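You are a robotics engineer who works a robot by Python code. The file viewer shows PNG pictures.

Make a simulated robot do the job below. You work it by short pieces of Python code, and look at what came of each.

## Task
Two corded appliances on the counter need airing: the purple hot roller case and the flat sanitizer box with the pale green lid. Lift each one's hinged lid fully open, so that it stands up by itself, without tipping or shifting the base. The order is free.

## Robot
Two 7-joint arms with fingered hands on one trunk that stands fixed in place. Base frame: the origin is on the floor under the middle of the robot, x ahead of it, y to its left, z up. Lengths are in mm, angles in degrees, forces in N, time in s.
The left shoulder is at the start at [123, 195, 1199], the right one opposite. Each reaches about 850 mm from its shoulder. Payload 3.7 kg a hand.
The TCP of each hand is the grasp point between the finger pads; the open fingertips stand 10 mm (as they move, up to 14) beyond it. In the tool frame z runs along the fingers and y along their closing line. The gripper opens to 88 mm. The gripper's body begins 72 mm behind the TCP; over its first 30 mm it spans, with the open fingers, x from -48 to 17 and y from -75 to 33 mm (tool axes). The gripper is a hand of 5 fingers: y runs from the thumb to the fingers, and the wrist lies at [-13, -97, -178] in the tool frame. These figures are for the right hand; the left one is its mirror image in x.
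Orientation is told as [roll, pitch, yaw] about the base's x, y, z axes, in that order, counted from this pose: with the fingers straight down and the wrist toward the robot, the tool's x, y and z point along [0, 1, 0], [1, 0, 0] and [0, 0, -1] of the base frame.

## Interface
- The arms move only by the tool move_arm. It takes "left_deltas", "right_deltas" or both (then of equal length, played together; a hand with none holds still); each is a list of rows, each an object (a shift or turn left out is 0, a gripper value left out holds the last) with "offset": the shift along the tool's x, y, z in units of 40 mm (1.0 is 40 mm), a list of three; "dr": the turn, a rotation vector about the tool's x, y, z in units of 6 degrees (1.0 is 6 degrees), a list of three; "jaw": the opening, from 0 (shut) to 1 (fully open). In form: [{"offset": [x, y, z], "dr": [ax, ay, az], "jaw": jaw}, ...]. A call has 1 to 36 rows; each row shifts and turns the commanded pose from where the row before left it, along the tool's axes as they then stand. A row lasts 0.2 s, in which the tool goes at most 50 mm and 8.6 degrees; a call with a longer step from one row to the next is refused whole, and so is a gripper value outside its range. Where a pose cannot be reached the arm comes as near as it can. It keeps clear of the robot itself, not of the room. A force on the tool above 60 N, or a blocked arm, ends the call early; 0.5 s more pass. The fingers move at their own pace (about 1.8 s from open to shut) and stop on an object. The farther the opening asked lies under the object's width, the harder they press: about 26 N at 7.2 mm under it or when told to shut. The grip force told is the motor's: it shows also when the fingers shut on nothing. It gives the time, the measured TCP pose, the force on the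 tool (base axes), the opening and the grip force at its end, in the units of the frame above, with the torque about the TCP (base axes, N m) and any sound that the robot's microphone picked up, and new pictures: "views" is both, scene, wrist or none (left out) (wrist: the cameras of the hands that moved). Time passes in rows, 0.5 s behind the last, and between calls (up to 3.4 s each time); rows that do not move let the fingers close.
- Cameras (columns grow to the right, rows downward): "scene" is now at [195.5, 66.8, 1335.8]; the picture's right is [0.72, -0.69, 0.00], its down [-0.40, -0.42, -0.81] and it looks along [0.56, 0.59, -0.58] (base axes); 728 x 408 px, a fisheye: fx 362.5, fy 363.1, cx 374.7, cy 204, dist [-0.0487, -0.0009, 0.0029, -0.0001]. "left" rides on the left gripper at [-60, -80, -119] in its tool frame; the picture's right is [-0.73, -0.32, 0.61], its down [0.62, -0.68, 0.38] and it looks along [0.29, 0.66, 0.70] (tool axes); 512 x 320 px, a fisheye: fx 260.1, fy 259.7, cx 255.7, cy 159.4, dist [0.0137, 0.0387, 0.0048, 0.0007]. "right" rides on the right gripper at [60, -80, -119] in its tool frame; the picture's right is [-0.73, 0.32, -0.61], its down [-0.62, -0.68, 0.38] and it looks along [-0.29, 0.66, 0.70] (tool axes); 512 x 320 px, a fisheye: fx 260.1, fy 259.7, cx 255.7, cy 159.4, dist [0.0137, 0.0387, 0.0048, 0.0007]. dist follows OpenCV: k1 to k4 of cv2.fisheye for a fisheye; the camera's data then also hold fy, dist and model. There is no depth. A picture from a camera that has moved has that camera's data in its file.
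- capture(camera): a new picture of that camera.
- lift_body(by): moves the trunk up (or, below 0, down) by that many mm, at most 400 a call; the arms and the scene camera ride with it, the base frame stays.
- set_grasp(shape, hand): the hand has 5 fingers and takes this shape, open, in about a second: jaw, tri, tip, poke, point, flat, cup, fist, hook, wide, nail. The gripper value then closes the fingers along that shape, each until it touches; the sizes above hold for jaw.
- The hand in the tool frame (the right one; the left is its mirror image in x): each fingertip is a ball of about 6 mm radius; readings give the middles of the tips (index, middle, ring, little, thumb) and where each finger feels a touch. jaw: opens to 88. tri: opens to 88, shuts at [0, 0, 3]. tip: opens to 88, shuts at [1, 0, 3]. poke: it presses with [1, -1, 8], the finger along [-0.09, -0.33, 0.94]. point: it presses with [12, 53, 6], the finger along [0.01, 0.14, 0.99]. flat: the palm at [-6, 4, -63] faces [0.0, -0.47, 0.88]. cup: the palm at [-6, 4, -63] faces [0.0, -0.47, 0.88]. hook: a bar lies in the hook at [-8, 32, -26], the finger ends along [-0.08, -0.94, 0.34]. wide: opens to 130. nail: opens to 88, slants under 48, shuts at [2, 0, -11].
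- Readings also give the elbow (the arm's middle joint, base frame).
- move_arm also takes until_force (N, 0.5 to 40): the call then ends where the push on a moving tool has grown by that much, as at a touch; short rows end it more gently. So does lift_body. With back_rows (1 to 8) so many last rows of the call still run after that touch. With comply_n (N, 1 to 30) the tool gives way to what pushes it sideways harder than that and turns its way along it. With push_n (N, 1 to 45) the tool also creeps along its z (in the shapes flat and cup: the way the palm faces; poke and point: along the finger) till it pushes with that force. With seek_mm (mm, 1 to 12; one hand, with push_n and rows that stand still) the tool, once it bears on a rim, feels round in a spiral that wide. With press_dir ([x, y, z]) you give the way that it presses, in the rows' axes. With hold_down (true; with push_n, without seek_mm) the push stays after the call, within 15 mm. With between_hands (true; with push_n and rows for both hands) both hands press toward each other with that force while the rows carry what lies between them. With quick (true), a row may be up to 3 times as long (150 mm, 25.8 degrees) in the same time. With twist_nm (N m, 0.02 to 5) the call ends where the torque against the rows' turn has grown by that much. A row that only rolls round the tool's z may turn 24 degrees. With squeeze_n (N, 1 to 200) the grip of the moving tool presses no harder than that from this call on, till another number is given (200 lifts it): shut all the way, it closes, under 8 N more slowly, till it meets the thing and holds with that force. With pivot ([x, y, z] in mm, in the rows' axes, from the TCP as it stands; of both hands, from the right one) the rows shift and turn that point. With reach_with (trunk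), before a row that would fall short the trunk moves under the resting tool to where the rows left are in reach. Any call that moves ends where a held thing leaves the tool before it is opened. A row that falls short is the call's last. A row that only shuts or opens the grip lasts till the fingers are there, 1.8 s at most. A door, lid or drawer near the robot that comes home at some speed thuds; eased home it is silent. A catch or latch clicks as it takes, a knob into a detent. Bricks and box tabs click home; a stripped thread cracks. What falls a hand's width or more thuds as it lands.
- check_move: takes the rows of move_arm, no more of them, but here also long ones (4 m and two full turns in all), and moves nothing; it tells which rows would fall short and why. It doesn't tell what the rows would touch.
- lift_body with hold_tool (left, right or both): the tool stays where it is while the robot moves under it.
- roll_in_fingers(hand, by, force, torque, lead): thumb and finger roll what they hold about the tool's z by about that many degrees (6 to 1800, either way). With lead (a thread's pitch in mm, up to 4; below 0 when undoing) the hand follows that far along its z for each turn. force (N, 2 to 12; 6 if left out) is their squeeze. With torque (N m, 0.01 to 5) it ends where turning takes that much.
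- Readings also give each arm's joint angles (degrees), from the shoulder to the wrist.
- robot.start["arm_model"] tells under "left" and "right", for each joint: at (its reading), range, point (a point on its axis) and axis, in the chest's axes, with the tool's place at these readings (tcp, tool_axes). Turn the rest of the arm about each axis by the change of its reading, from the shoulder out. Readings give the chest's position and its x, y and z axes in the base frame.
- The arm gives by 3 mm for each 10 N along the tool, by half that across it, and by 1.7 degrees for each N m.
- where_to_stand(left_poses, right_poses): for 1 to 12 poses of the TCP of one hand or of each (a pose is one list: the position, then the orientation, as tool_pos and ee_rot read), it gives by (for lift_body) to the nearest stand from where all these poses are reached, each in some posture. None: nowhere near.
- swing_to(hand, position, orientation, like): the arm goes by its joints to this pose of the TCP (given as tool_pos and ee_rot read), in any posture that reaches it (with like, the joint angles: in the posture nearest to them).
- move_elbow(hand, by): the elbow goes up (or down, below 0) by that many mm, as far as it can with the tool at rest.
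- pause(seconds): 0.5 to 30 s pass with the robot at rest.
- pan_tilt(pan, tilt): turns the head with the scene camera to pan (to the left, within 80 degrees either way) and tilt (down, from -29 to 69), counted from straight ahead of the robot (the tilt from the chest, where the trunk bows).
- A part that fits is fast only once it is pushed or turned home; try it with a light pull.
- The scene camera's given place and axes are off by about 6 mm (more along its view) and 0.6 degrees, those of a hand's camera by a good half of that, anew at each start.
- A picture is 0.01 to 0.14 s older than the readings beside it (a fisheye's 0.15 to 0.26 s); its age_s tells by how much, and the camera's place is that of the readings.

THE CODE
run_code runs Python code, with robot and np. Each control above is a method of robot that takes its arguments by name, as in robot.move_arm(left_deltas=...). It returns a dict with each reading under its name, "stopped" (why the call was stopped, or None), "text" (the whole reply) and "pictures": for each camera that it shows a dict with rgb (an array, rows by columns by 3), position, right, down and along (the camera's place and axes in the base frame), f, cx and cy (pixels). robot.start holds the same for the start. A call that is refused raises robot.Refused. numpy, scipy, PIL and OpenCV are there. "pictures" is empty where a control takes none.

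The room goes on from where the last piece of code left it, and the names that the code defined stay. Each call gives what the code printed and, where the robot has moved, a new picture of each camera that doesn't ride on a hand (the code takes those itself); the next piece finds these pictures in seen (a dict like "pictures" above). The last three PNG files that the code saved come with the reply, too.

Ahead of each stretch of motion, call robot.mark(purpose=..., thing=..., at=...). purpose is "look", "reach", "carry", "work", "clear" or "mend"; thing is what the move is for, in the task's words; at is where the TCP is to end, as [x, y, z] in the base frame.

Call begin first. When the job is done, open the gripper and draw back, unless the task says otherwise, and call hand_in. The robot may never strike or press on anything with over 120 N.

Request:
begin()

```text
The code runs in /workdir/runs/start0.
clock: 0.0
left_tool_pos: [356.2, 420.5, 1271.1]
left_ee_rot: [0.1, 0.0, -0.2]
left_force: [-0.4, 0.0, 0.2]
left_wrist_torque: [0.01, 0.03, 0.02]
left_opening: 87.9
left_grasp_force: 0.0
left_shape: jaw
left_fingertips: [[-4.9, 49.0, 2.3], [9.2, 50.5, 3.0], [22.6, 49.8, 0.2], [36.5, 47.7, -16.2], [-0.7, -49.8, 1.9]]
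left_joint angles: [7.5, 82.9, 70.2, 120.4, 99.3, -115.2, 26.3]
left_elbow: [131.4, 529.8, 1181.3]
right_tool_pos: [549.4, 48.5, 1231.5]
right_ee_rot: [0.0, 0.0, 0.0]
right_force: [-0.2, -0.1, 0.7]
right_wrist_torque: [-0.02, -0.01, 0.0]
right_opening: 87.5
right_grasp_force: 0.0
right_shape: jaw
right_fingertips: [[4.7, 49.8, 2.3], [-8.6, 48.9, 3.6], [-22.5, 50.0, 0.2], [-35.7, 47.7, -15.7], [-0.4, -50.2, 0.8]]
right_joint angles: [121.1, 14.7, -71.5, 100.7, -107.4, 105.9, -99.6]
right_elbow: [437.6, -253.1, 1303.0]
trunk travel left (down, up): [-219.0, 197.0]
chest position: [103.6, 0.1, 1203.1]
chest axes: [[0.9691, -0.0002, -0.2468], [0.0002, 1.0, 0.0], [0.2468, -0.0001, 0.9691]]
head pan, tilt: [46.3, 35.6]
at 0 s; pictures: scene
```

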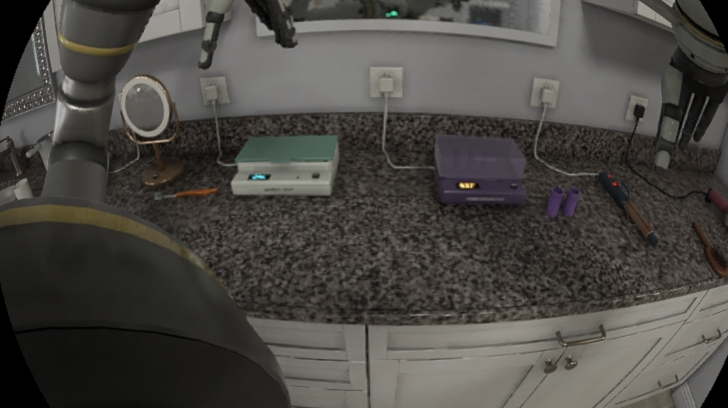

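```python
import numpy as np, cv2
from PIL import Image
print(robot.start.keys())
print({k:v for k,v in robot.start.items() if k not in ('pictures','text')})
P={}
for c in ['scene','left','right']:
    r=robot.capture(camera=c)
    print(r.keys())
    p=r['pictures'][c]
    P[c]=p
    print({k:v for k,v in p.items() if k!='rgb'})
    im=Image.fromarray(p['rgb'])
    im.resize((im.width*2,im.height*2),Image.LANCZOS).save(f'{c}0.png')
```

```text
dict_keys(['stopped', 'text', 'clock', 'left_tool_pos', 'left_ee_rot', 'left_force', 'left_wrist_torque', 'left_opening', 'left_grasp_force', 'left_shape', 'left_fingertips', 'left_joint angles', 'left_elbow', 'right_tool_pos', 'right_ee_rot', 'right_force', 'right_wrist_torque', 'right_opening', 'right_grasp_force', 'right_shape', 'right_fingertips', 'right_joint angles', 'right_elbow', 'trunk travel left (down, up)', 'chest position', 'chest axes', 'head pan, tilt', 'pictures', 'arm_model'])
{'stopped': None, 'clock': 0.0, 'left_tool_pos': [356.2, 420.5, 1271.1], 'left_ee_rot': [0.1, 0.0, -0.2], 'left_force': [-0.4, 0.0, 0.2], 'left_wrist_torque': [0.01, 0.03, 0.02], 'left_opening': 87.9, 'left_grasp_force': 0.0, 'left_shape': 'jaw', 'left_fingertips': [[-4.9, 49.0, 2.3], [9.2, 50.5, 3.0], [22.6, 49.8, 0.2], [36.5, 47.7, -16.2], [-0.7, -49.8, 1.9]], 'left_joint angles': [7.5, 82.9, 70.2, 120.4, 99.3, -115.2, 26.3], 'left_elbow': [131.4, 529.8, 1181.3], 'right_tool_pos': [549.4, 48.5, 1231.5], 'right_ee_rot': [0.0, 0.0, 0.0], 'right_force': [-0.2, -0.1, 0.7], 'right_wrist_torque': [-0.02, -0.01, 0.0], 'right_opening': 87.5, 'right_grasp_force': 0.0, 'right_shape': 'jaw', 'right_fingertips': [[4.7, 49.8, 2.3], [-8.6, 48.9, 3.6], [-22.5, 50.0, 0.2], [-35.7, 47.7, -15.7], [-0.4, -50.2, 0.8]], 'right_joint angles': [121.1, 14.7, -71.5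, 100.7, -107.4, 105.9, -99.6], 'right_elbow': [437.6, -253.1, 1303.0], 'trunk travel left (down, up)': [-219.0, 197.0], 'chest position': [103.6, 0.1, 1203.1], 'chest axes': [[0.9691, -0.0002, -0.2468], [0.0002, 1.0, 0.0], [0.2468, -0.0001, 0.9691]], 'head pan, tilt': [46.3, 35.6], 'arm_model': {'left': {'at': [7.53, 82.91, 70.25, 120.41, 99.33, -115.16, 26.33], 'range': [[-66.0, 170.0], [-23.0, 147.0], [-147.0, 147.0], [2.0, 144.0], [-164.0, 164.0], [-115.0, 115.0], [-172.0, 172.0]], 'point': [[20.0, 125.0, 0.0], [20.0, 195.0, 0.0], [21.6, 294.1, -12.2], [31.8, 528.7, -11.6], [52.6, 516.7, 88.3], [89.2, 432.7, 276.0], [132.1, 432.6, 241.6]], 'axis': [[0.0, -1.0, 0.0], [0.9914, 0.0, 0.1311], [-0.0162, -0.9923, 0.1224], [0.977, -0.0417, -0.2091], [-0.1751, 0.4021, -0.8987], [-0.2783, -0.8958, -0.3465], [-0.7804, 0.0006, 0.6253]], 'slides': [False, False, False, False, False, False, False], 'tcp': [227.0, 420.0, 127.6], 'tool_axes': [[0.0011, 1.0, 0.0004], [0.969, -0.0011, 0.2469], [0.2469, 0.0001, -0.969]]}, 'right': {'at': [121.15, 14.7, -71.47, 100.69, -107.39, 105.88, -99.64], 'range': [[-66.0, 170.0], [-23.0, 147.0], [-147.0, 147.0], [2.0, 144.0], [-164.0, 164.0], [-115.0, 115.0], [-172.0, 172.0]], 'point': [[20.0, -125.0, 0.0], [20.0, -195.0, 0.0], [102.7, -220.3, 49.9], [296.8, -251.9, 178.4], [310.3, -161.1, 224.5], [286.8, 37.0, 286.5], [329.7, 37.0, 252.1]], 'axis': [[0.0, -1.0, 0.0], [0.5172, 0.0, -0.8559], [0.8279, -0.2537, 0.5003], [-0.5594, -0.3074, 0.7698], [-0.1127, 0.9483, 0.2968], [-0.6165, 0.1675, -0.7693], [0.7803, -0.0001, -0.6254]], 'slides': [False, False, False, False, False, False, False], 'tcp': [424.5, 49.6, 138.1], 'tool_axes': [[0.0001, 1.0, 0.0], [0.9691, -0.0001, 0.2468], [0.2468, 0.0, -0.9691]]}}}
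dict_keys(['stopped', 'text', 'taken', 'pictures'])
{'position': array([ 195.5,   66.8, 1335.8]), 'right': array([ 0.7227, -0.6912,  0.    ]), 'down': array([-0.4023, -0.4206, -0.8131]), 'along': array([ 0.5621,  0.5876, -0.5821]), 'f': 362.5, 'cx': 374.7, 'cy': 204.0, 'fy': 363.1, 'dist': array([-0.0487, -0.0009,  0.0029, -0.0001]), 'model': 'fisheye', 'age_s': 0.219}
dict_keys(['stopped', 'text', 'taken', 'pictures'])
{'position': array([ 276. ,  361. , 1390.3]), 'right': array([-0.3226, -0.726 , -0.6073]), 'down': array([-0.6814,  0.6235, -0.3834]), 'along': array([ 0.657 ,  0.2901, -0.6958]), 'f': 260.1, 'cx': 255.7, 'cy': 159.4, 'fy': 259.7, 'dist': array([0.0137, 0.0387, 0.0048, 0.0007]), 'model': 'fisheye', 'age_s': 0.231}
dict_keys(['stopped', 'text', 'taken', 'pictures'])
{'position': array([ 470.9,  109.3, 1352.2]), 'right': array([ 0.3219, -0.7266,  0.6069]), 'down': array([-0.6824, -0.6225, -0.3833]), 'along': array([ 0.6563, -0.2908, -0.6962]), 'f': 260.1, 'cx': 255.7, 'cy': 159.4, 'fy': 259.7, 'dist': array([0.0137, 0.0387, 0.0048, 0.0007]), 'model': 'fisheye', 'age_s': 0.207}
at 0 s; pictures: scene0.png, left0.png, right0.png
```

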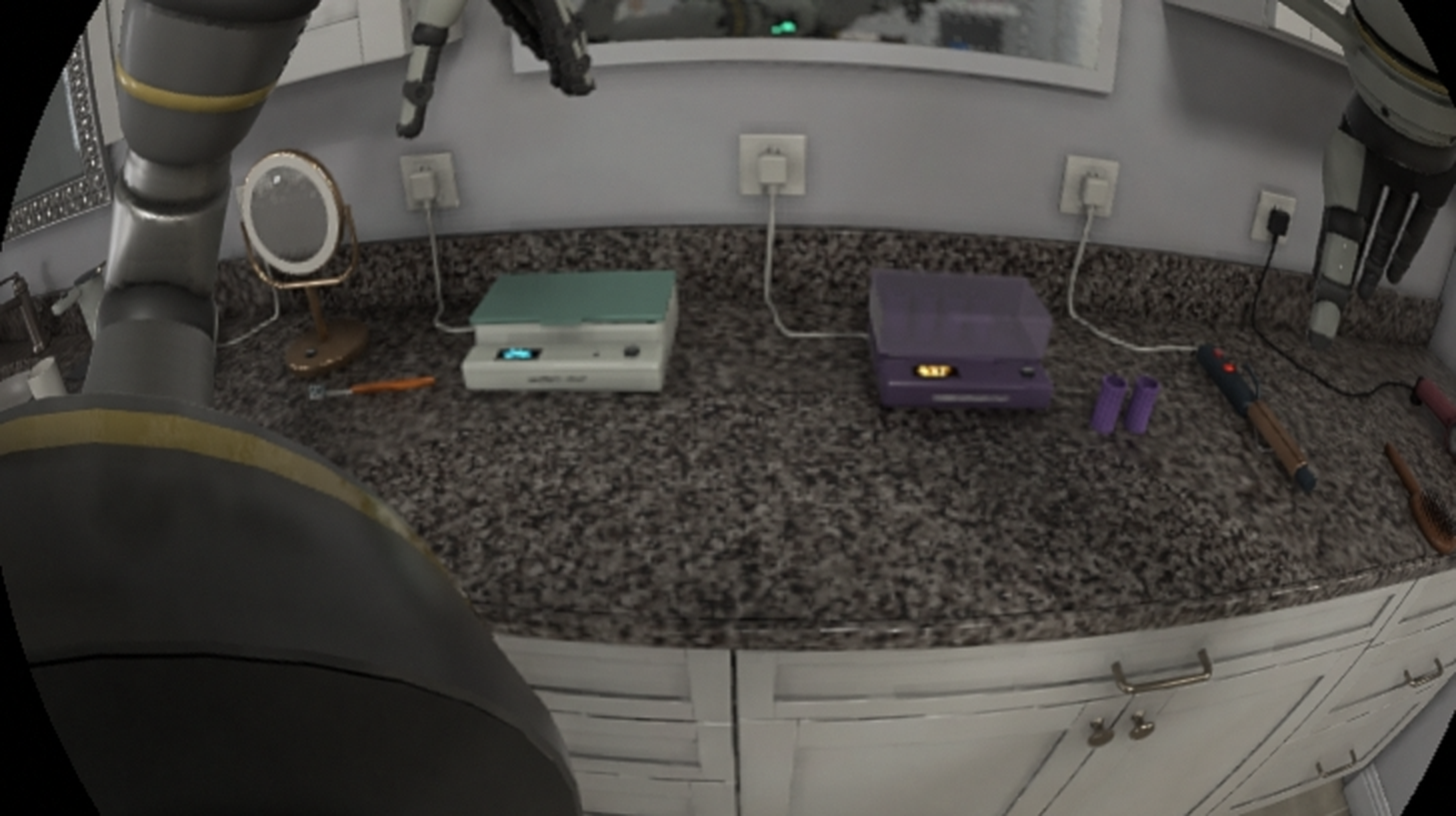

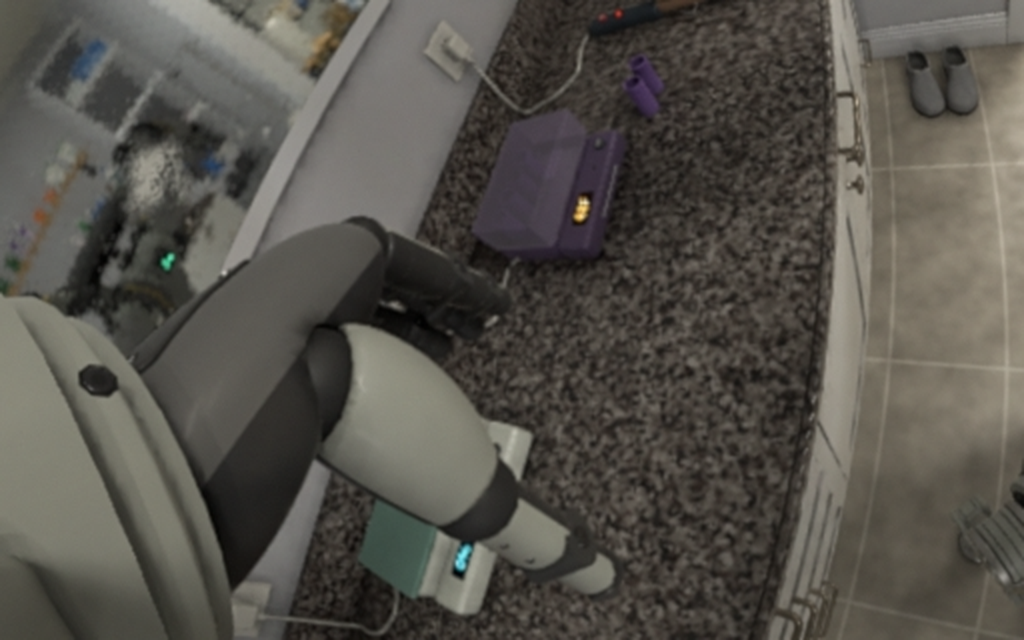

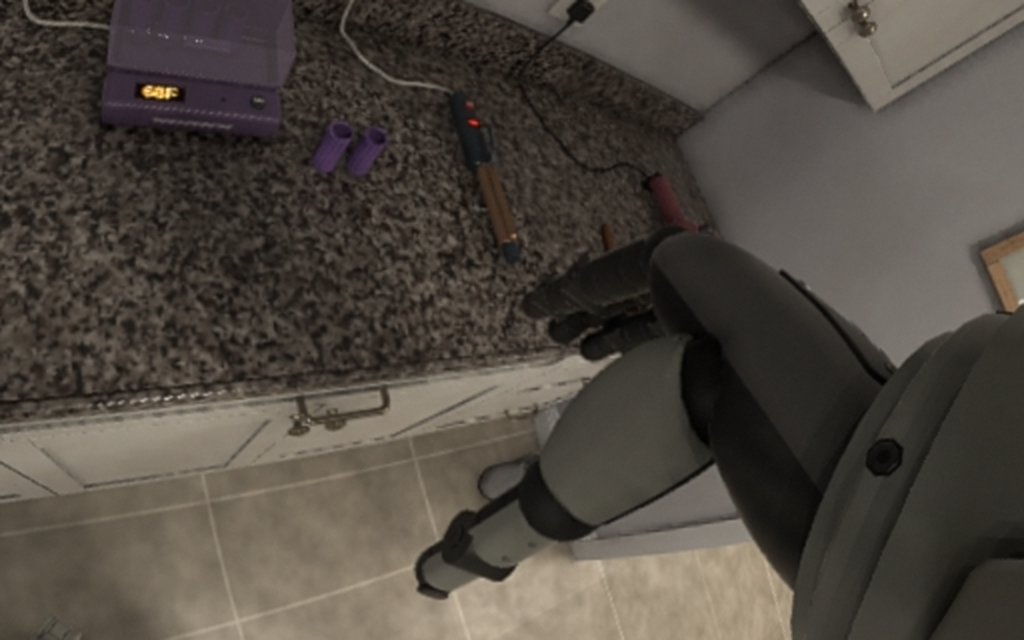

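```python
def ray(p,uv):
    uv=np.array(uv,float).reshape(-1,1,2)
    K=np.array([[p['f'],0,p['cx']],[0,p['fy'],p['cy']],[0,0,1]])
    n=cv2.fisheye.undistortPoints(uv,K,np.array(p['dist'],float).reshape(4,1)).reshape(-1,2)
    d=n[:,:1]*p['right']+n[:,1:]*p['down']+p['along']
    return (d/np.linalg.norm(d,axis=1,keepdims=True)).squeeze()
def proj(p,X):
    X=np.array(X,float).reshape(-1,3)-p['position']
    x=X@p['right'];y=X@p['down'];z=X@p['along']
    r=np.hypot(x,y);th=np.arctan2(r,z);k=p['dist']
    td=th*(1+k[0]*th**2+k[1]*th**4+k[2]*th**6+k[3]*th**8)
    return np.stack([p['cx']+p['f']*td*x/r,p['cy']+p['fy']*td*y/r],1).squeeze()
def onz(p,uv,z):
    d=ray(p,uv).reshape(-1,3);t=(z-p['position'][2])/d[:,2]
    return (p['position']+d*t[:,None]).squeeze()
def tri(*obs):
    A=np.zeros((3,3));b=np.zeros(3)
    for p,uv in obs:
        d=ray(p,uv);M=np.eye(3)-np.outer(d,d);A+=M;b+=M@p['position']
    X=np.linalg.solve(A,b)
    return X,[np.round(proj(p,X)-np.array(uv),1) for p,uv in obs]
def avg(cam,n=8):
    ps=[robot.capture(camera=cam)['pictures'][cam] for i in range(n)]
    p=dict(ps[-1]);p['rgb']=np.mean([q['rgb'].astype(float) for q in ps],0)
    return p
from PIL import ImageDraw
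def zoom(p,box,s,name,gamma=0.75,pts=None,lines=None,grid=True):
    x0,y0,x1,y1=box
    a=(np.clip(p['rgb'].astype(float)/255,0,1)**gamma*255).astype(np.uint8)
    im=Image.fromarray(a[y0:y1,x0:x1]).resize(((x1-x0)*s,(y1-y0)*s),Image.BICUBIC)
    d=ImageDraw.Draw(im)
    f=lambda u,v:((u-x0+.5)*s,(v-y0+.5)*s)
    if grid:
      for u in range((x0//10+1)*10,x1,10):
        d.line([f(u,y0),f(u,y0+1)],fill=(255,255,0));d.text((f(u,0)[0]-8,s*2),str(u),fill=(255,255,0))
      for v in range((y0//10+1)*10,y1,10):
        d.line([f(x0,v),f(x0+1,v)],fill=(255,255,0));d.text((s*2,f(0,v)[1]-5),str(v),fill=(255,255,0))
    for L in (lines or []):
        d.line([f(*q) for q in L],fill=(255,0,0),width=1)
    for q in (pts if pts is not None else []):
        x,y=f(*q);d.ellipse([x-2,y-2,x+2,y+2],fill=(255,0,0))
    im.save(name)
for c in ['scene','left','right']: P[c]=avg(c)
zoom(P['scene'],(220,120,350,205),10,'a.png')
zoom(P['scene'],(420,125,540,215),10,'b.png')
zoom(P['right'],(40,0,160,80),10,'c.png')
```

```text
at 0 s; pictures: a.png, b.png, c.png
```

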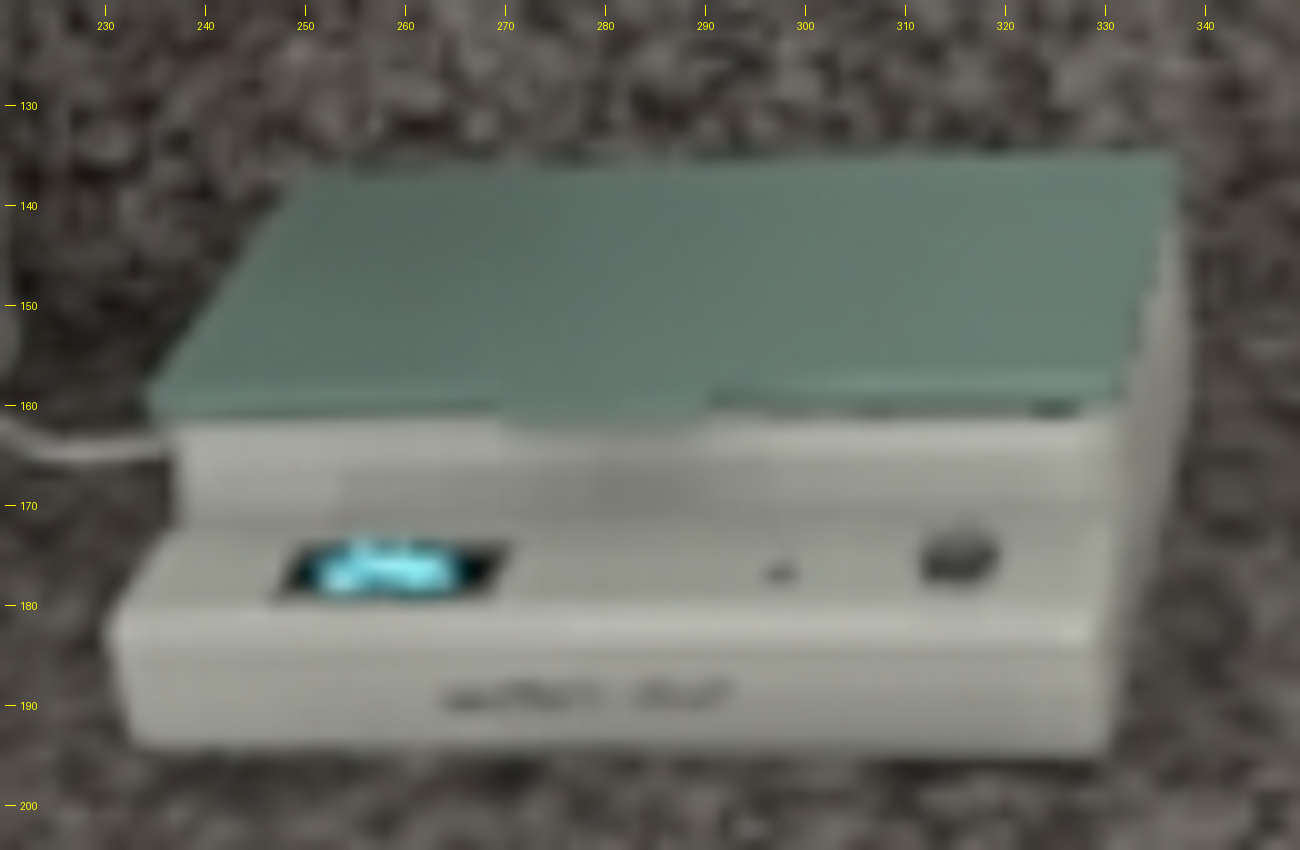

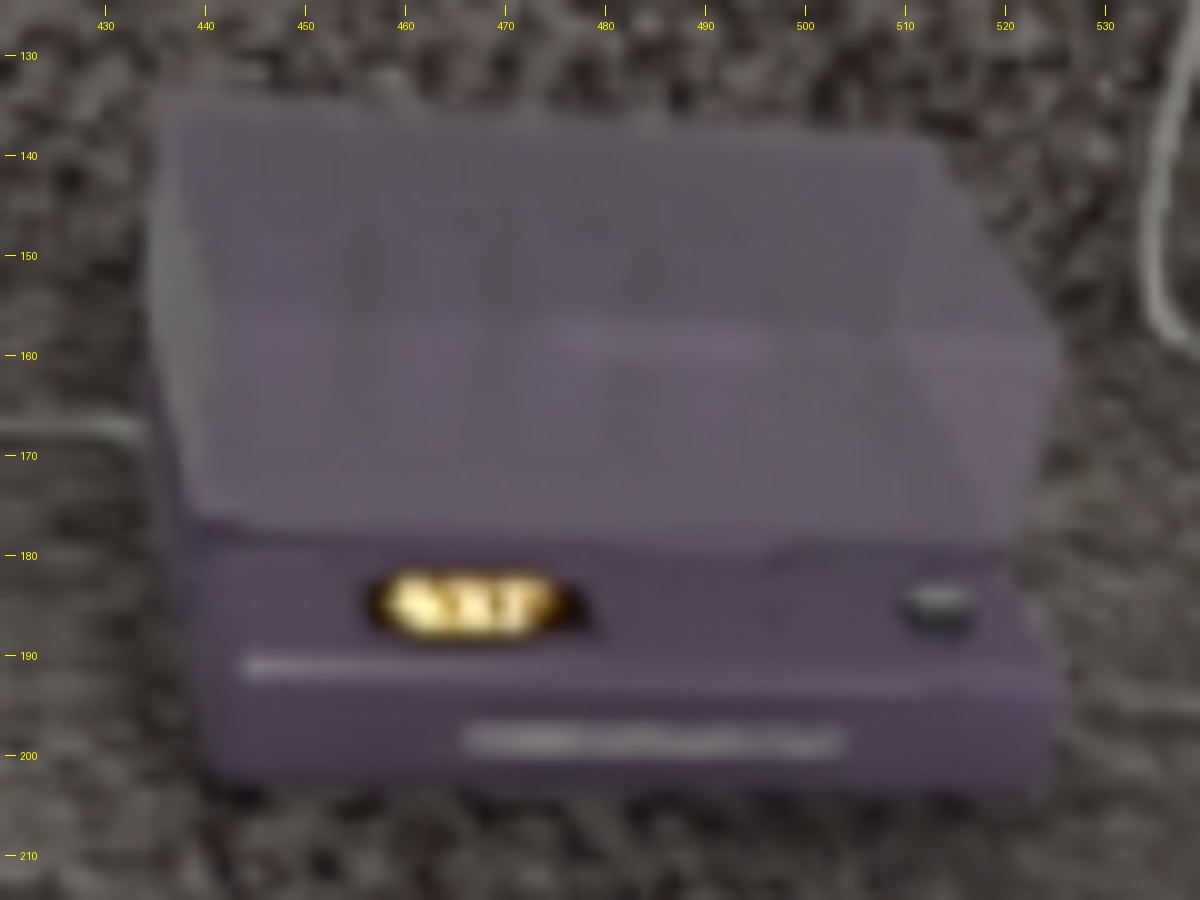

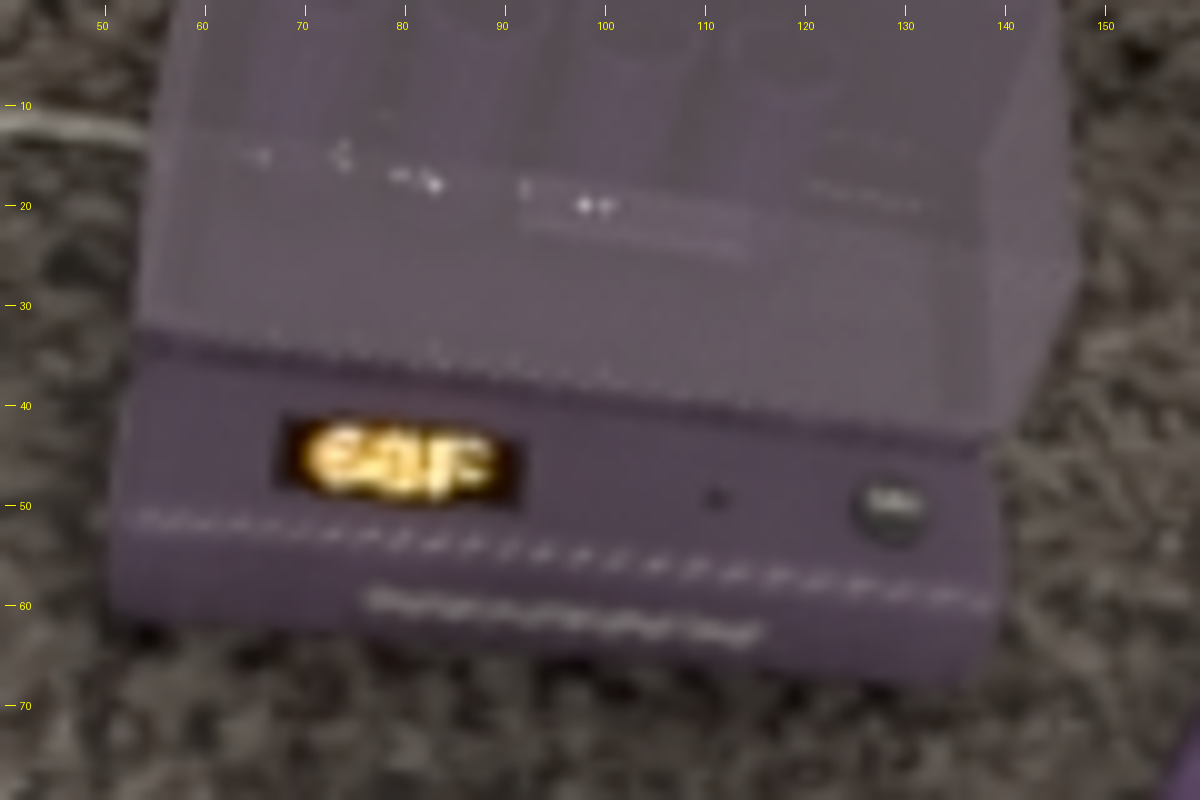

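```python
zoom(P['left'],(225,45,325,140),10,'a.png')
zoom(P['left'],(170,200,280,315),8,'b.png')
```

```text
at 0 s; pictures: a.png, b.png
```

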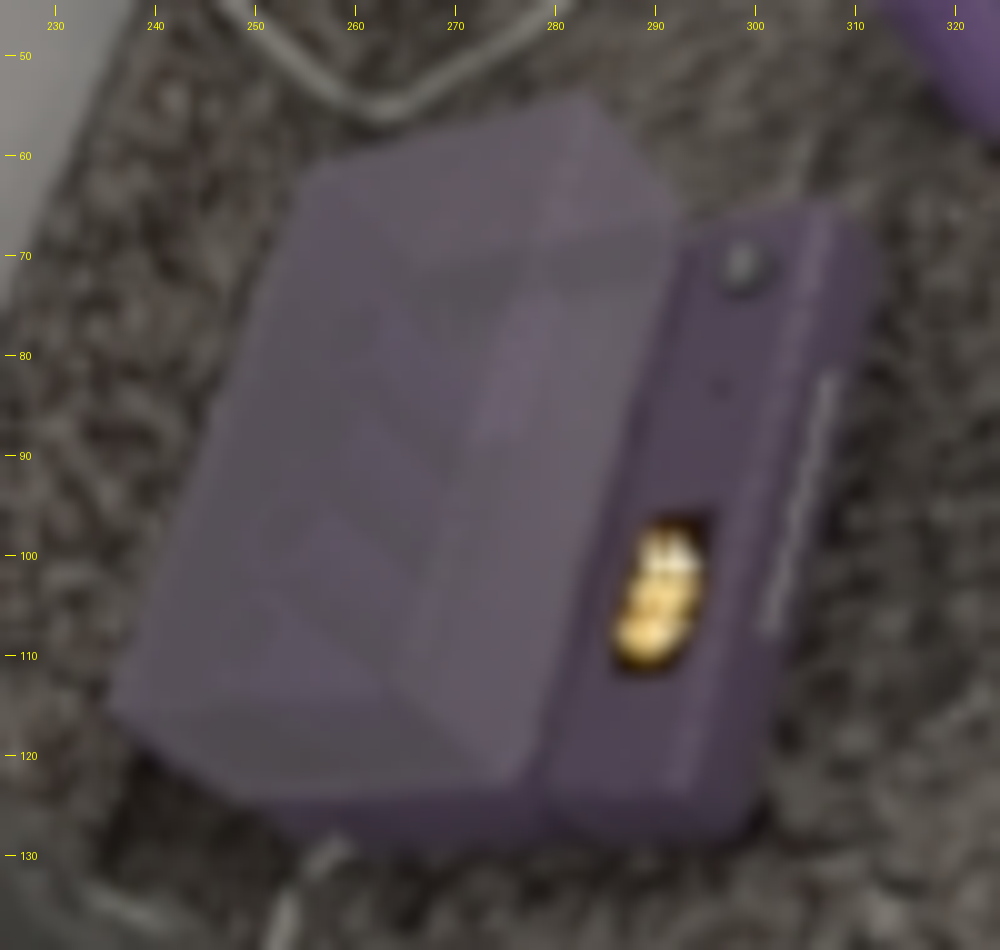

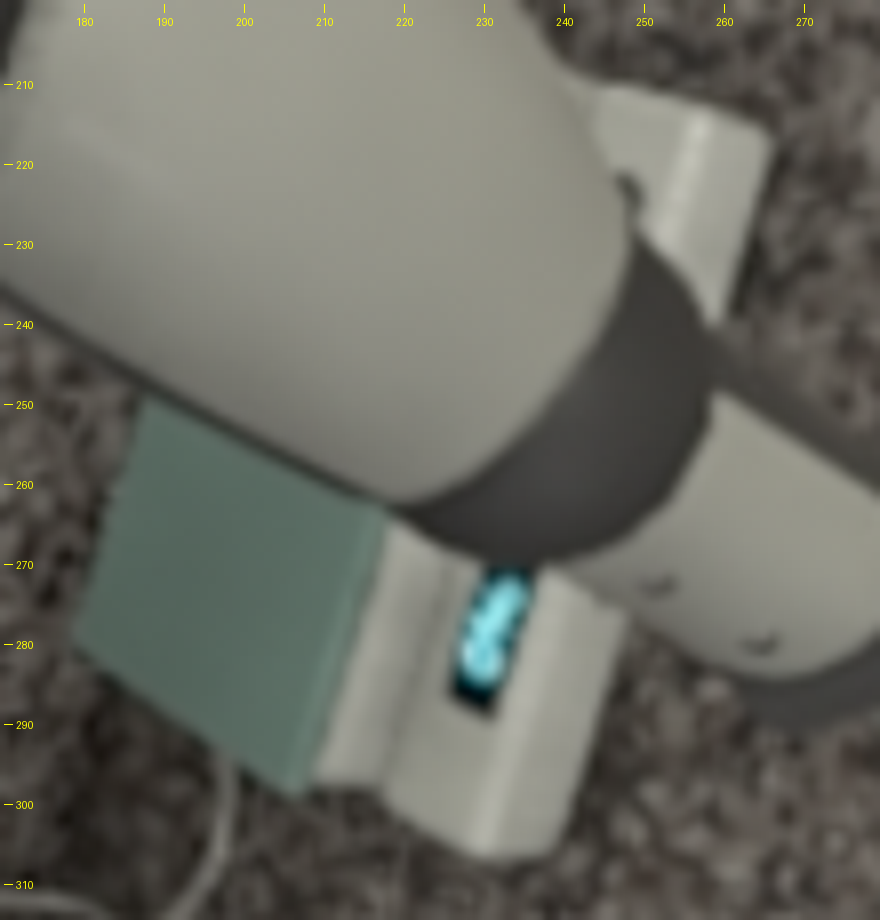

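```python
S,L,R=P['scene'],P['left'],P['right']
pts={
'p_btn':[(S,(513.2,184.7)),(R,(128.7,50)),(L,(298.7,71))],
'p_led':[(S,(496.7,186)),(R,(111,49.3)),(L,(296.7,83))],
'p_disp':[(S,(467,185)),(R,(79.5,45.5)),(L,(290.3,104.2))],
'p_tfr':[(S,(525.5,158)),(R,(147.5,25.5)),(L,(283,53.8))],
'p_tbl':[(S,(435.5,134)),(L,(235,115.5))],
'p_tbr':[(S,(513,138.5)),(L,(255.5,61))],
'p_tfl':[(S,(441.5,155.5)),(L,(263.5,114.5))],
'p_tabl':[(S,(474,160)),(R,(91.5,22.3)),(L,(277,89))],
'p_tabr':[(S,(495.5,160.5)),(R,(114,25.5)),(L,(281,74.5))],
'p_lfr':[(S,(520.5,178)),(R,(140,43)),(L,(292.8,66))],
'p_lfl':[(S,(439.5,176)),(R,(53.5,32.3)),(L,(275.5,123))],
'p_bfl':[(S,(441,203)),(R,(51,61)),(L,(300,127.5))],
'p_bfr':[(S,(523,204)),(R,(136,68)),(L,(313,71))],
'g_tbl':[(S,(250,137)),(L,(178.3,279.5))],
'g_tfl':[(S,(234,159.5)),(L,(206.5,299))],
'g_disp':[(S,(259,176.5)),(L,(231,278.5))],
'g_bfl':[(S,(233,194)),(L,(239,305.5))],
'g_bfr':[(S,(330.5,195.5)),(L,(266,217))],
}
X={}
for k,o in pts.items():
    X[k],e=tri(*o);print(k,np.round(X[k],1),e)
```

```text
p_btn [876.2 321.1 920.5] [array([0.9, 0.3]), array([-1. ,  0.6]), array([-0.8, -0.3])]
p_led [847.7 349.1 915.7] [array([1. , 0.4]), array([-1.1,  0.6]), array([-0.8, -0.3])]
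p_disp [801.1 400.8 913.4] [array([1. , 0.6]), array([-1.1,  0.3]), array([-0.8, -0.3])]
p_tfr [915.3 321.  976. ] [array([0.6, 0.2]), array([-1.1,  1.1]), array([-1.1, -0.6])]
p_tbl [839.8 531.4 980.9] [array([-0.1,  0.2]), array([-0.1, -0.2])]
p_tbr [987.3 393.7 975.4] [array([-0.3,  0.4]), array([-0.2, -0.4])]
p_tfl [773.8 463.7 971.9] [array([-0.5,  0.6]), array([-0.3, -0.6])]
p_tabl [819.1 399.8 969.9] [array([2.2, 0.9]), array([-2.4,  0.5]), array([-1.4, -0.4])]
p_tabr [853.4 365.8 970.9] [array([1.4, 0.8]), array([-1.7,  0.4]), array([-1.1, -0.5])]
p_lfr [917.4 322.  919.5] [array([0.8, 0.8]), array([-1.3,  0.5]), array([-1.1, -0.8])]
p_lfl [780.2 462.9 916.5] [array([1.2, 0.9]), array([-1.3, -0.2]), array([-0.7, -0.3])]
p_bfl [741.4 422.6 883.6] [array([1.9, 0.3]), array([-1.7,  1.4]), array([-1.5, -0.1])]
p_bfr [882.4 287.9 881.4] [array([0.8, 0.1]), array([-1. ,  1.3]), array([-1.1, -0.4])]
g_tbl [532.4 887.8 960. ] [array([ 0.6, -0.2]), array([0.1, 0.6])]
g_tfl [446.  801.9 959.6] [array([ 0.6, -0.2]), array([0.1, 0.6])]
g_disp [475.2 739.6 926.4] [array([ 0.2, -0.1]), array([0. , 0.2])]
g_bfl [414.7 768.6 893.9] [array([ 1.1, -0.4]), array([0.2, 1.1])]
g_bfr [582. 612. 886.] [array([ 0.2, -0.1]), array([0.1, 0.2])]
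at 0 s; pictures: none, as the robot has not moved
```

```python
from scipy.spatial.transform import Rotation as Rot
from scipy.optimize import least_squares
U=np.array([0.7227,-0.6912,0]);U/=np.linalg.norm(U);V=np.array([-U[1],U[0],0]);Z=np.array([0,0,1.])
def ortho(p,z,ur=(-600,800),vr=(450,1100),res=2.0):
    us=np.arange(ur[0],ur[1],res);vs=np.arange(vr[1],vr[0],-res)
    uu,vv=np.meshgrid(us,vs)
    W=uu[...,None]*U+vv[...,None]*V+z*Z
    q=proj(p,W.reshape(-1,3)).reshape(*uu.shape,2).astype(np.float32)
    im=cv2.remap(p['rgb'].astype(np.float32),q[...,0],q[...,1],cv2.INTER_CUBIC)
    return im,q,W
O={c:ortho(P[c],878) for c in P}
Image.fromarray((np.clip(np.vstack([O[c][0] for c in P])/255,0,1)**.7*255).astype(np.uint8)).save('a.png')
for k in X: print(k,np.round([X[k]@U,X[k]@V,X[k][2]],1))
print(np.array([123,195,0])@U,np.array([123,195,0])@V)
```

```text
p_btn [411.3 837.7 920.5]
p_led [371.3 838.3 915.7]
p_disp [301.9 843.4 913.4]
p_tfr [439.6 864.6 976. ]
p_tbl [239.6 964.5 980.9]
p_tbr [441.4 966.9 975.4]
p_tfl [238.7 869.9 971.9]
p_tabl [315.6 855.1 969.9]
p_tabr [363.9 854.2 970.9]
p_lfr [440.4 866.8 919.5]
p_lfl [243.9 873.8 916.5]
p_bfl [243.7 817.9 883.6]
p_bfr [438.8 818.  881.4]
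g_tbl [-228.9 1009.5  960. ]
g_tfl [-231.9  887.8  959.6]
g_disp [-167.7  862.9  926.4]
g_bfl [-231.6  842.1  893.9]
g_bfr [ -2.4 844.6 886. ]
-45.8906901079045 225.93814321937825
at 0 s; pictures: a.png
```

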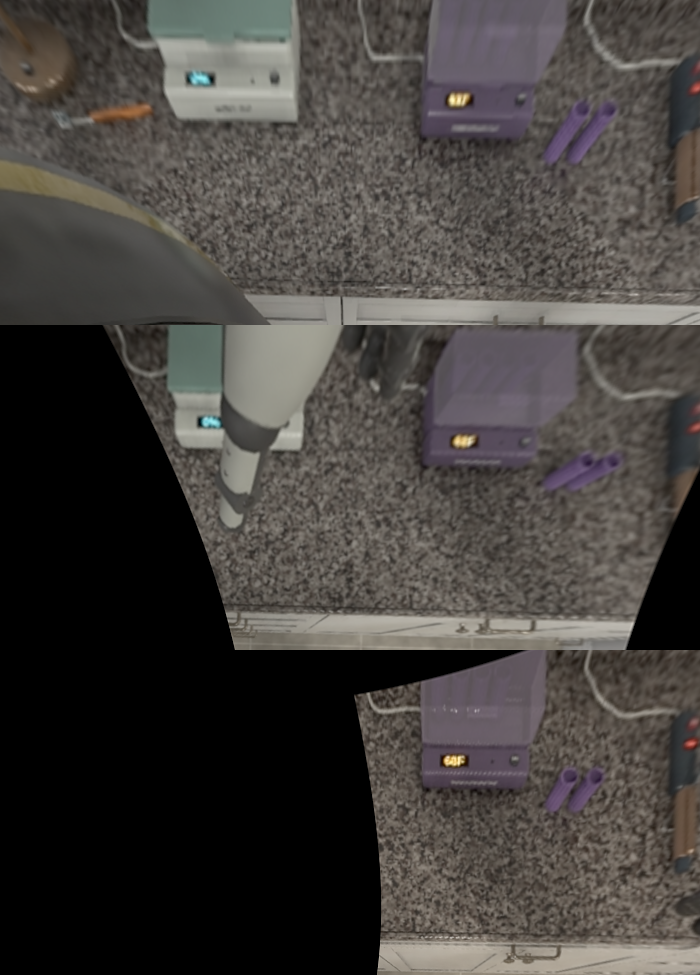

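```python
def gray(im):
    g=im.mean(2).astype(np.float32)
    return cv2.GaussianBlur(g,(0,0),1.0)-cv2.GaussianBlur(g,(0,0),5)
def matches(pa,pb,z,h=14,s=14,step=16,thr=0.7,ur=(-600,800),vr=(450,1100),ok=None):
    A,qa,W=ortho(pa,z,ur,vr);B,qb,_=ortho(pb,z,ur,vr)
    ga,gb=gray(A),gray(B);out=[]
    for i in range(h+s,ga.shape[0]-h-s,step):
        for j in range(h+s,ga.shape[1]-h-s,step):
            if A[i-h:i+h+1,j-h:j+h+1].sum(2).min()<3 or B[i-h-s:i+h+s+1,j-h-s:j+h+s+1].sum(2).min()<3: continue
            if ok and not ok(W[i,j]@U,W[i,j]@V): continue
            t=ga[i-h:i+h+1,j-h:j+h+1]
            if t.std()<3: continue
            c=cv2.matchTemplate(gb[i-h-s:i+h+s+1,j-h-s:j+h+s+1],t,cv2.TM_CCOEFF_NORMED)
            _,m,_,(x,y)=cv2.minMaxLoc(c)
            if m<thr or x in(0,2*s) or y in(0,2*s): continue
            dx=(c[y,x-1]-c[y,x+1])/(2*(c[y,x-1]-2*m+c[y,x+1]));dy=(c[y-1,x]-c[y+1,x])/(2*(c[y-1,x]-2*m+c[y+1,x]))
            Wb=W[i,j]+2*(x+dx-s)*U-2*(y+dy-s)*V
            out.append((proj(pa,W[i,j]),proj(pb,Wb),W[i,j],Wb,m))
    return out
def okc(u,v):
    return v>565 and (v<790 or (40<u<200 and v<1020)) and u<600 and not(u>460 and v>740) and not(u<-250 and v>780)
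M={}
for a,b in [('scene','left'),('scene','right'),('left','right')]:
    M[a,b]=matches(P[a],P[b],878,ok=okc,thr=0.6);d=np.array([m[3]-m[2] for m in M[a,b]])
    print(a,b,len(d),np.median(d@U),np.median(d@V),np.std(d@U),np.std(d@V))
def adj(p,x):
    q=dict(p);Rm=Rot.from_rotvec(np.radians(x[3:6])).as_matrix()
    q['position']=p['position']+x[:3]
    for k in('right','down','along'): q[k]=Rm@p[k]
    return q
names=['scene','left','right']
def res(x):
    Q={n:adj(P[n],x[6*i:6*i+6]) for i,n in enumerate(names)};z=x[18];r=[]
    for (a,b),ms in M.items():
        ua=np.array([m[0] for m in ms]);ub=np.array([m[1] for m in ms])
        r.append(((proj(Q[b],onz(Q[a],ua,z))-ub)/0.4).ravel())
    for k in ['p_btn','p_led','p_disp','p_tfr','p_tbl','p_tbr','g_tbl','g_tfl','g_disp','p_lfr']:
        o=[(Q[[n for n in names if P[n] is p][0]],uv) for p,uv in pts[k]]
        A=np.zeros((3,3));bb=np.zeros(3)
        for p,uv in o:
            d=ray(p,uv);Mm=np.eye(3)-np.outer(d,d);A+=Mm;bb+=Mm@p['position']
        Xx=np.linalg.solve(A,bb)
        r+= [(proj(p,Xx)-np.array(uv))/0.6 for p,uv in o]
    r.append(x[:18]/np.array([4]*3+[.35]*3+([2]*3+[.2]*3)*2))
    return np.concatenate(r)
x0=np.zeros(19);x0[18]=878
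sol=least_squares(res,x0,loss='soft_l1',diff_step=None,x_scale=1.0)
print(np.round(sol.x,2),np.median(np.abs(sol.fun)))
Q={n:adj(P[n],sol.x[6*i:6*i+6]) for i,n in enumerate(names)};ZC=sol.x[18]
for k,o in pts.items():
    o=[(Q[[n for n in names if P[n] is p][0]],uv) for p,uv in o]
    X[k],e=tri(*o);print(k,np.round([X[k]@U,X[k]@V,X[k][2]],1),e)
```

```text
scene left 172 2.5335264205932266 -3.119259834289551 1.604201225823884 1.2406435513272853
scene right 78 4.5991249084472585 2.139577865600574 1.2375699240232123 1.3083786412495175
left right 77 3.953601837158202 5.28354454040528 0.3690950490079058 1.076309067158874
[ 3.1600e+00 -2.3900e+00 -4.9800e+00 -6.0000e-02 -0.0000e+00  3.0000e-02
 -3.0000e-01  4.1000e-01 -1.1400e+00  1.1000e-01 -1.1000e-01  1.5000e-01
 -3.3000e-01  1.1000e-01  3.8000e+00 -1.3000e-01  5.0000e-01 -2.5000e-01
  8.7059e+02] 0.09887482050153551
p_btn [416.  843.9 912.2] [array([ 0.2, -0. ]), array([-0.1, -0. ]), array([0. , 0.1])]
p_led [375.3 844.1 907.7] [array([0.1, 0. ]), array([-0.1,  0. ]), array([-0., -0.])]
p_disp [304.7 848.6 906.2] [array([-0.1,  0.1]), array([ 0.1, -0.1]), array([ 0. , -0.1])]
p_tfr [445.6 872.5 967.6] [array([ 0. , -0.1]), array([-0.2,  0.6]), array([-0.4, -0.2])]
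p_tbl [247.2 983.6 967.2] [array([-0. ,  0.1]), array([-0., -0.])]
p_tbr [453.1 984.1 963.1] [array([-0.1,  0.2]), array([-0.1, -0.2])]
p_tfl [245.8 884.7 959. ] [array([-0.4,  0.5]), array([-0.2, -0.5])]
p_tabl [319.  861.5 962.6] [array([1.2, 0.3]), array([-1.1,  0.3]), array([-0.7, -0.1])]
p_tabr [368.2 861.  963.3] [array([0.6, 0.3]), array([-0.6,  0.1]), array([-0.4, -0.2])]
p_lfr [446.  874.  910.6] [array([0.1, 0.6]), array([-0.4, -0.1]), array([-0.3, -0.4])]
p_lfl [245.9 879.1 909.6] [array([-0.1,  0.3]), array([-0. , -0.4]), array([ 0.1, -0.1])]
p_bfl [245.5 822.  876.9] [array([ 0.6, -0.3]), array([-0.4,  1. ]), array([-0.6,  0. ])]
p_bfr [443.7 823.7 872.7] [array([ 0.1, -0.1]), array([-0.1,  0.5]), array([-0.3, -0.1])]
g_tbl [-237.6 1036.9  940.9] [array([0., 0.]), array([-0., -0.])]
g_tfl [-238.9  906.6  943.1] [array([-0.2,  0.1]), array([-0. , -0.2])]
g_disp [-172.1  879.8  909.8] [array([-0.4,  0.2]), array([-0.1, -0.5])]
g_bfl [-237.5  857.4  877.1] [array([ 0.3, -0.1]), array([0. , 0.3])]
g_bfr [ -1.5 859.6 869.6] [array([-0.1,  0.1]), array([-0.1, -0.2])]
at 0 s; pictures: none, as the robot has not moved
```

```python
R0=np.array([[0,1,0],[1,0,0],[0,0,-1.]]).T
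def RM(rpy): return Rot.from_euler('xyz',rpy,degrees=True).as_matrix()@R0
def RPY(Rm): return Rot.from_matrix(Rm@R0.T).as_euler('xyz',degrees=True)
def B(u,v,z): return u*U+v*V+z*Z
def C(x): x=np.array(x);return np.round([x@U,x@V,x[2]],1)
YAW=np.degrees(np.arctan2(V[1],V[0]));print(YAW)
def ori(alpha,dyaw=0,roll=0):
    return RM([0,-(90-alpha),YAW+dyaw])@Rot.from_euler('z',roll,degrees=True).as_matrix()
def pose(p,Rm): return [float(a) for a in list(p)+list(RPY(Rm))]
def wts(poses,hand='left'):
    r=robot.where_to_stand(**{hand+'_poses':poses});return r['text']
print('g start',wts([pose(B(-119,900,940),ori(30))]))
for a in (30,50,70,90):
    print('g end',a,wts([pose(B(-119,1070,1070),ori(a))]))
for dy in (0,-25):
  print('p start',dy,wts([pose(B(345,868,960),ori(30,dy))]))
  for a in (30,50,70,90):
    print('p end',a,dy,wts([pose(B(345,1063,1010),ori(a,dy))]))
print('right')
for dy in (0,):
  print('p start',dy,wts([pose(B(345,868,960),ori(30,dy))],'right'))
  for a in (30,50,70):
    print('p end',a,dy,wts([pose(B(345,1063,1010),ori(a,dy))],'right'))
# wall
for uv in [(300,115),(400,114),(500,118)]:
    print(C(onz(Q['scene'],uv,ZC+100)))
zoom(P['scene'],(330,0,560,180),5,'a.png')
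```

```text
46.27627027338357
g start by: -100.0
g end 30 by: -200.0
g end 50 by: -200.0
g end 70 by: None
g end 90 by: None
p start 0 by: -100.0
p end 30 0 by: -200.0
p end 50 0 by: None
p end 70 0 by: None
p end 90 0 by: None
p start -25 by: -100.0
p end 30 -25 by: -200.0
p end 50 -25 by: -200.0
p end 70 -25 by: None
p end 90 -25 by: None
right
p start 0 by: None
p end 30 0 by: None
p end 50 0 by: None
p end 70 0 by: None
[-106.9 1106.1  970.6]
[ 167.6 1104.6  970.6]
[ 454.7 1105.1  970.6]
at 0 s; pictures: scene, a.png
```

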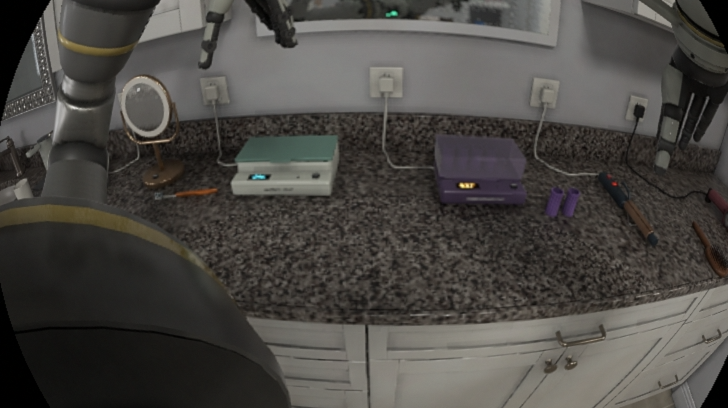

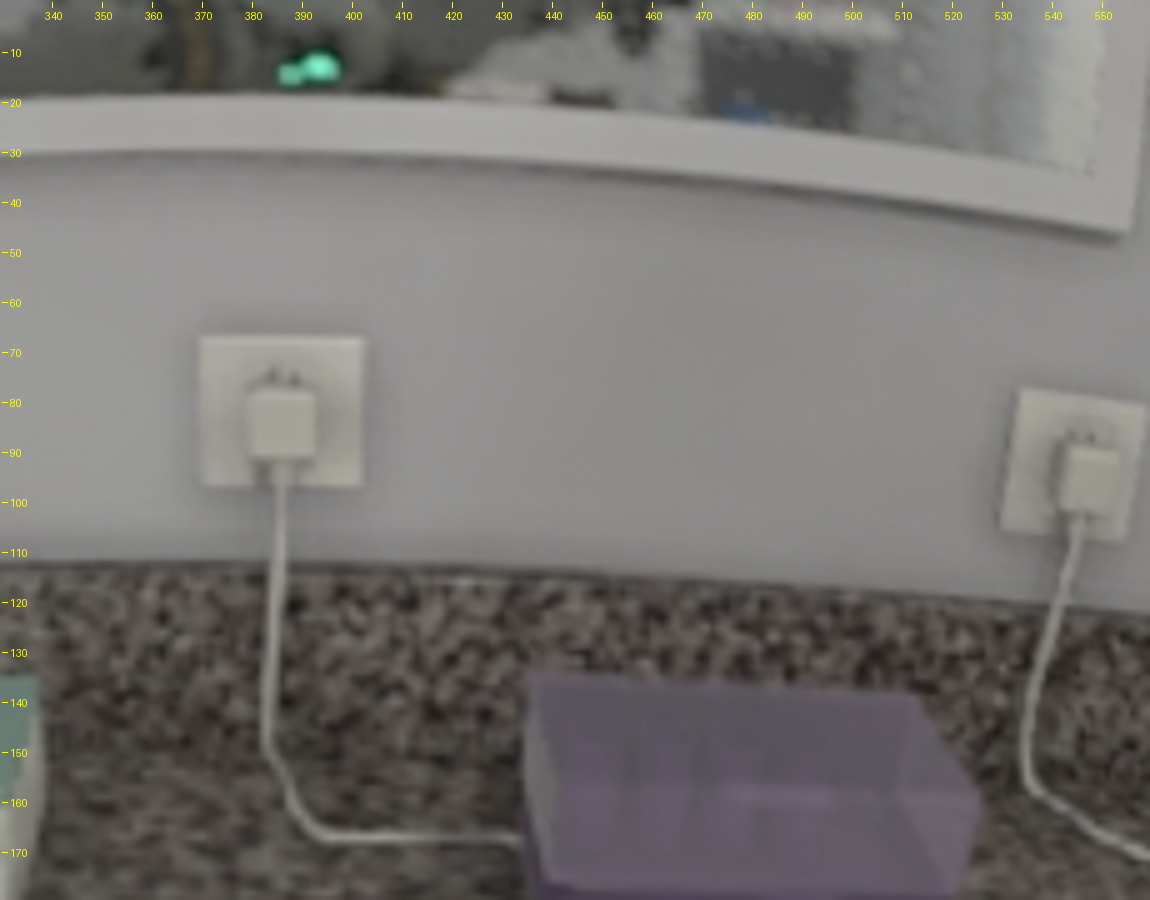

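```python
def show(r,hands=('left',)):
    print('t',r['clock'],'stopped:',r['stopped'])
    for h in hands:
        print(h,'tcp uvz',C(r[h+'_tool_pos']),'rot',r[h+'_ee_rot'],'F',C(r[h+'_force']),'T',C(np.array(r[h+'_wrist_torque'])*100)/100,'open',r[h+'_opening'],'elbow',C(r[h+'_elbow']),'q',r[h+'_joint angles'])
    print('chest',r.get('chest position'),r.get('chest axes'),r.get('trunk travel left (down, up)'))
robot.mark(purpose='reach',thing='lid of the flat sanitizer box',at=[356,420,1071])
r=robot.lift_body(by=-100);show(r,('left','right'))
ok=all(abs(r[h+'_tool_pos'][2]-(robot.start[h+'_tool_pos'][2]-100))<30 for h in('left','right')) and not r['stopped']
if ok:
    r=robot.lift_body(by=-100);show(r,('left','right'))
print(r['text'])
last=r
```

```text
t 1.8 stopped: None
left tcp uvz [ -35.9  547.7 1173.4] rot [0.2, -0.1, 0.0] F [-0.6  0.4  0.2] T [-0.021  0.022  0.01 ] open 87.9 elbow [-263.2  471.  1080.3] q [-31.0, 74.0, 133.7, 124.2, 112.8, -115.3, 24.5]
right tcp uvz [ 360.4  413.2 1135.8] rot [0.0, -0.4, -0.1] F [ 0.4  0.1 -0.4] T [ 0.014  0.014 -0.01 ] open 87.5 elbow [ 540.9  175.3 1218. ] q [141.9, 14.0, -67.1, 113.7, -99.5, 113.2, -85.7]
chest [188.9, 0.4, 1105.2] [[0.8443, 0.0001, -0.5359], [-0.0001, 1.0, 0.0], [0.5359, 0.0, 0.8443]] [-119.0, 297.0]
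t 3.0 stopped: None
left tcp uvz [ -35.2  548.9 1126.2] rot [0.0, -0.4, 0.0] F [ 0.5  0.5 -0.4] T [-0.001 -0.042  0.04 ] open 87.9 elbow [-254.7  462.2 1029.2] q [-29.3, 68.2, 142.8, 124.5, 117.9, -114.8, 22.0]
right tcp uvz [ 385.3  437.9 1039.6] rot [0.3, 7.6, 0.0] F [0.1 1.6 0.1] T [-0.007  0.021  0.   ] open 87.5 elbow [ 578.3  209.9 1123.5] q [142.6, 13.9, -66.7, 114.3, -99.3, 113.5, -85.1]
chest [226.2, -0.1, 1059.2] [[0.753, 0.0001, -0.658], [-0.0001, 1.0, 0.0], [0.658, 0.0, 0.753]] [-74.0, 342.0]
clock: 3.0
left_tool_pos: [353.9, 421.0, 1126.2]
left_ee_rot: [0.0, -0.4, 0.0]
left_force: [0.7, 0.0, -0.4]
left_wrist_torque: [-0.03, -0.03, 0.04]
left_opening: 87.9
left_grasp_force: 0.1
left_shape: jaw
left_fingertips: [[-4.9, 49.0, 2.3], [9.2, 50.5, 3.0], [22.6, 49.8, 0.2], [36.5, 47.7, -16.2], [-0.7, -49.8, 1.9]]
left_joint angles: [-29.3, 68.2, 142.8, 124.5, 117.9, -114.8, 22.0]
left_elbow: [135.4, 510.0, 1029.2]
right_tool_pos: [581.1, 50.2, 1039.6]
right_ee_rot: [0.3, 7.6, 0.0]
right_force: [1.2, 1.1, 0.1]
right_wrist_torque: [0.01, 0.02, 0.0]
right_opening: 87.5
right_grasp_force: 0.1
right_shape: jaw
right_fingertips: [[4.7, 49.8, 2.3], [-8.6, 48.9, 3.6], [-22.5, 50.0, 0.2], [-35.7, 47.7, -15.7], [-0.4, -50.2, 0.8]]
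right_joint angles: [142.6, 13.9, -66.7, 114.3, -99.3, 113.5, -85.1]
right_elbow: [563.0, -248.0, 1123.5]
right hand out of reach, approached as far as the arm can: row 1 (row 1: the arm would meet the robot's body; short by 55.0 mm and 0.0 degrees)
trunk travel left (down, up): [-74.0, 342.0]
chest position: [226.2, -0.1, 1059.2]
chest axes: [[0.753, 0.0001, -0.658], [-0.0001, 1.0, 0.0], [0.658, 0.0, 0.753]]
head pan, tilt: [46.3, 35.6]
the right hand was carried 35.0 mm aside
at 3 s; pictures: scene
```

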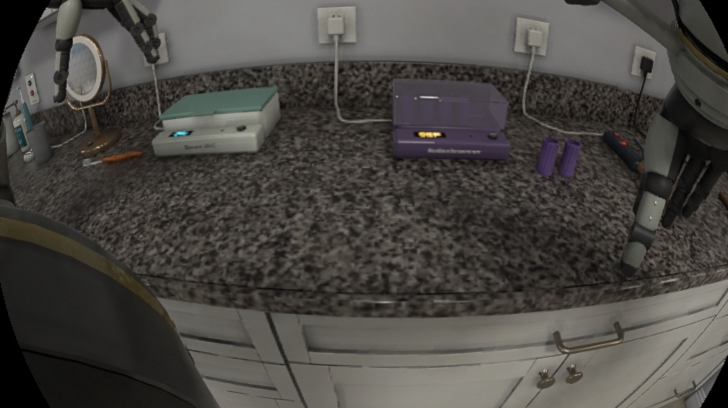

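```python
P2={c:avg(c) for c in names}
for c in names: print(c,{k:v for k,v in P2[c].items() if k in('position','right','down','along')})
zoom(P2['scene'],(145,78,290,165),9,'a.png')
zoom(P2['scene'],(380,70,520,170),9,'b.png')
im=np.hstack([P2['left']['rgb'],P2['right']['rgb']])
Image.fromarray(((im/255)**.75*255).astype(np.uint8)).resize((1536,480),Image.LANCZOS).save('c.png')
```

```text
scene {'position': array([ 345.7,   66.9, 1170.7]), 'right': array([ 7.229e-01, -6.909e-01,  5.000e-04]), 'down': array([-0.4015, -0.4207, -0.8135]), 'along': array([ 0.5623,  0.5879, -0.5815])}
left {'position': array([ 273.4,  361.5, 1245.4]), 'right': array([-0.3182, -0.7253, -0.6104]), 'down': array([-0.6787,  0.6238, -0.3875]), 'along': array([ 0.6619,  0.2911, -0.6908])}
right {'position': array([ 520.1,  108.8, 1167.7]), 'right': array([ 0.4   , -0.7282,  0.5565]), 'down': array([-0.725 , -0.6229, -0.294 ]), 'along': array([ 0.5608, -0.286 , -0.7771])}
at 3 s; pictures: a.png, b.png, c.png
```

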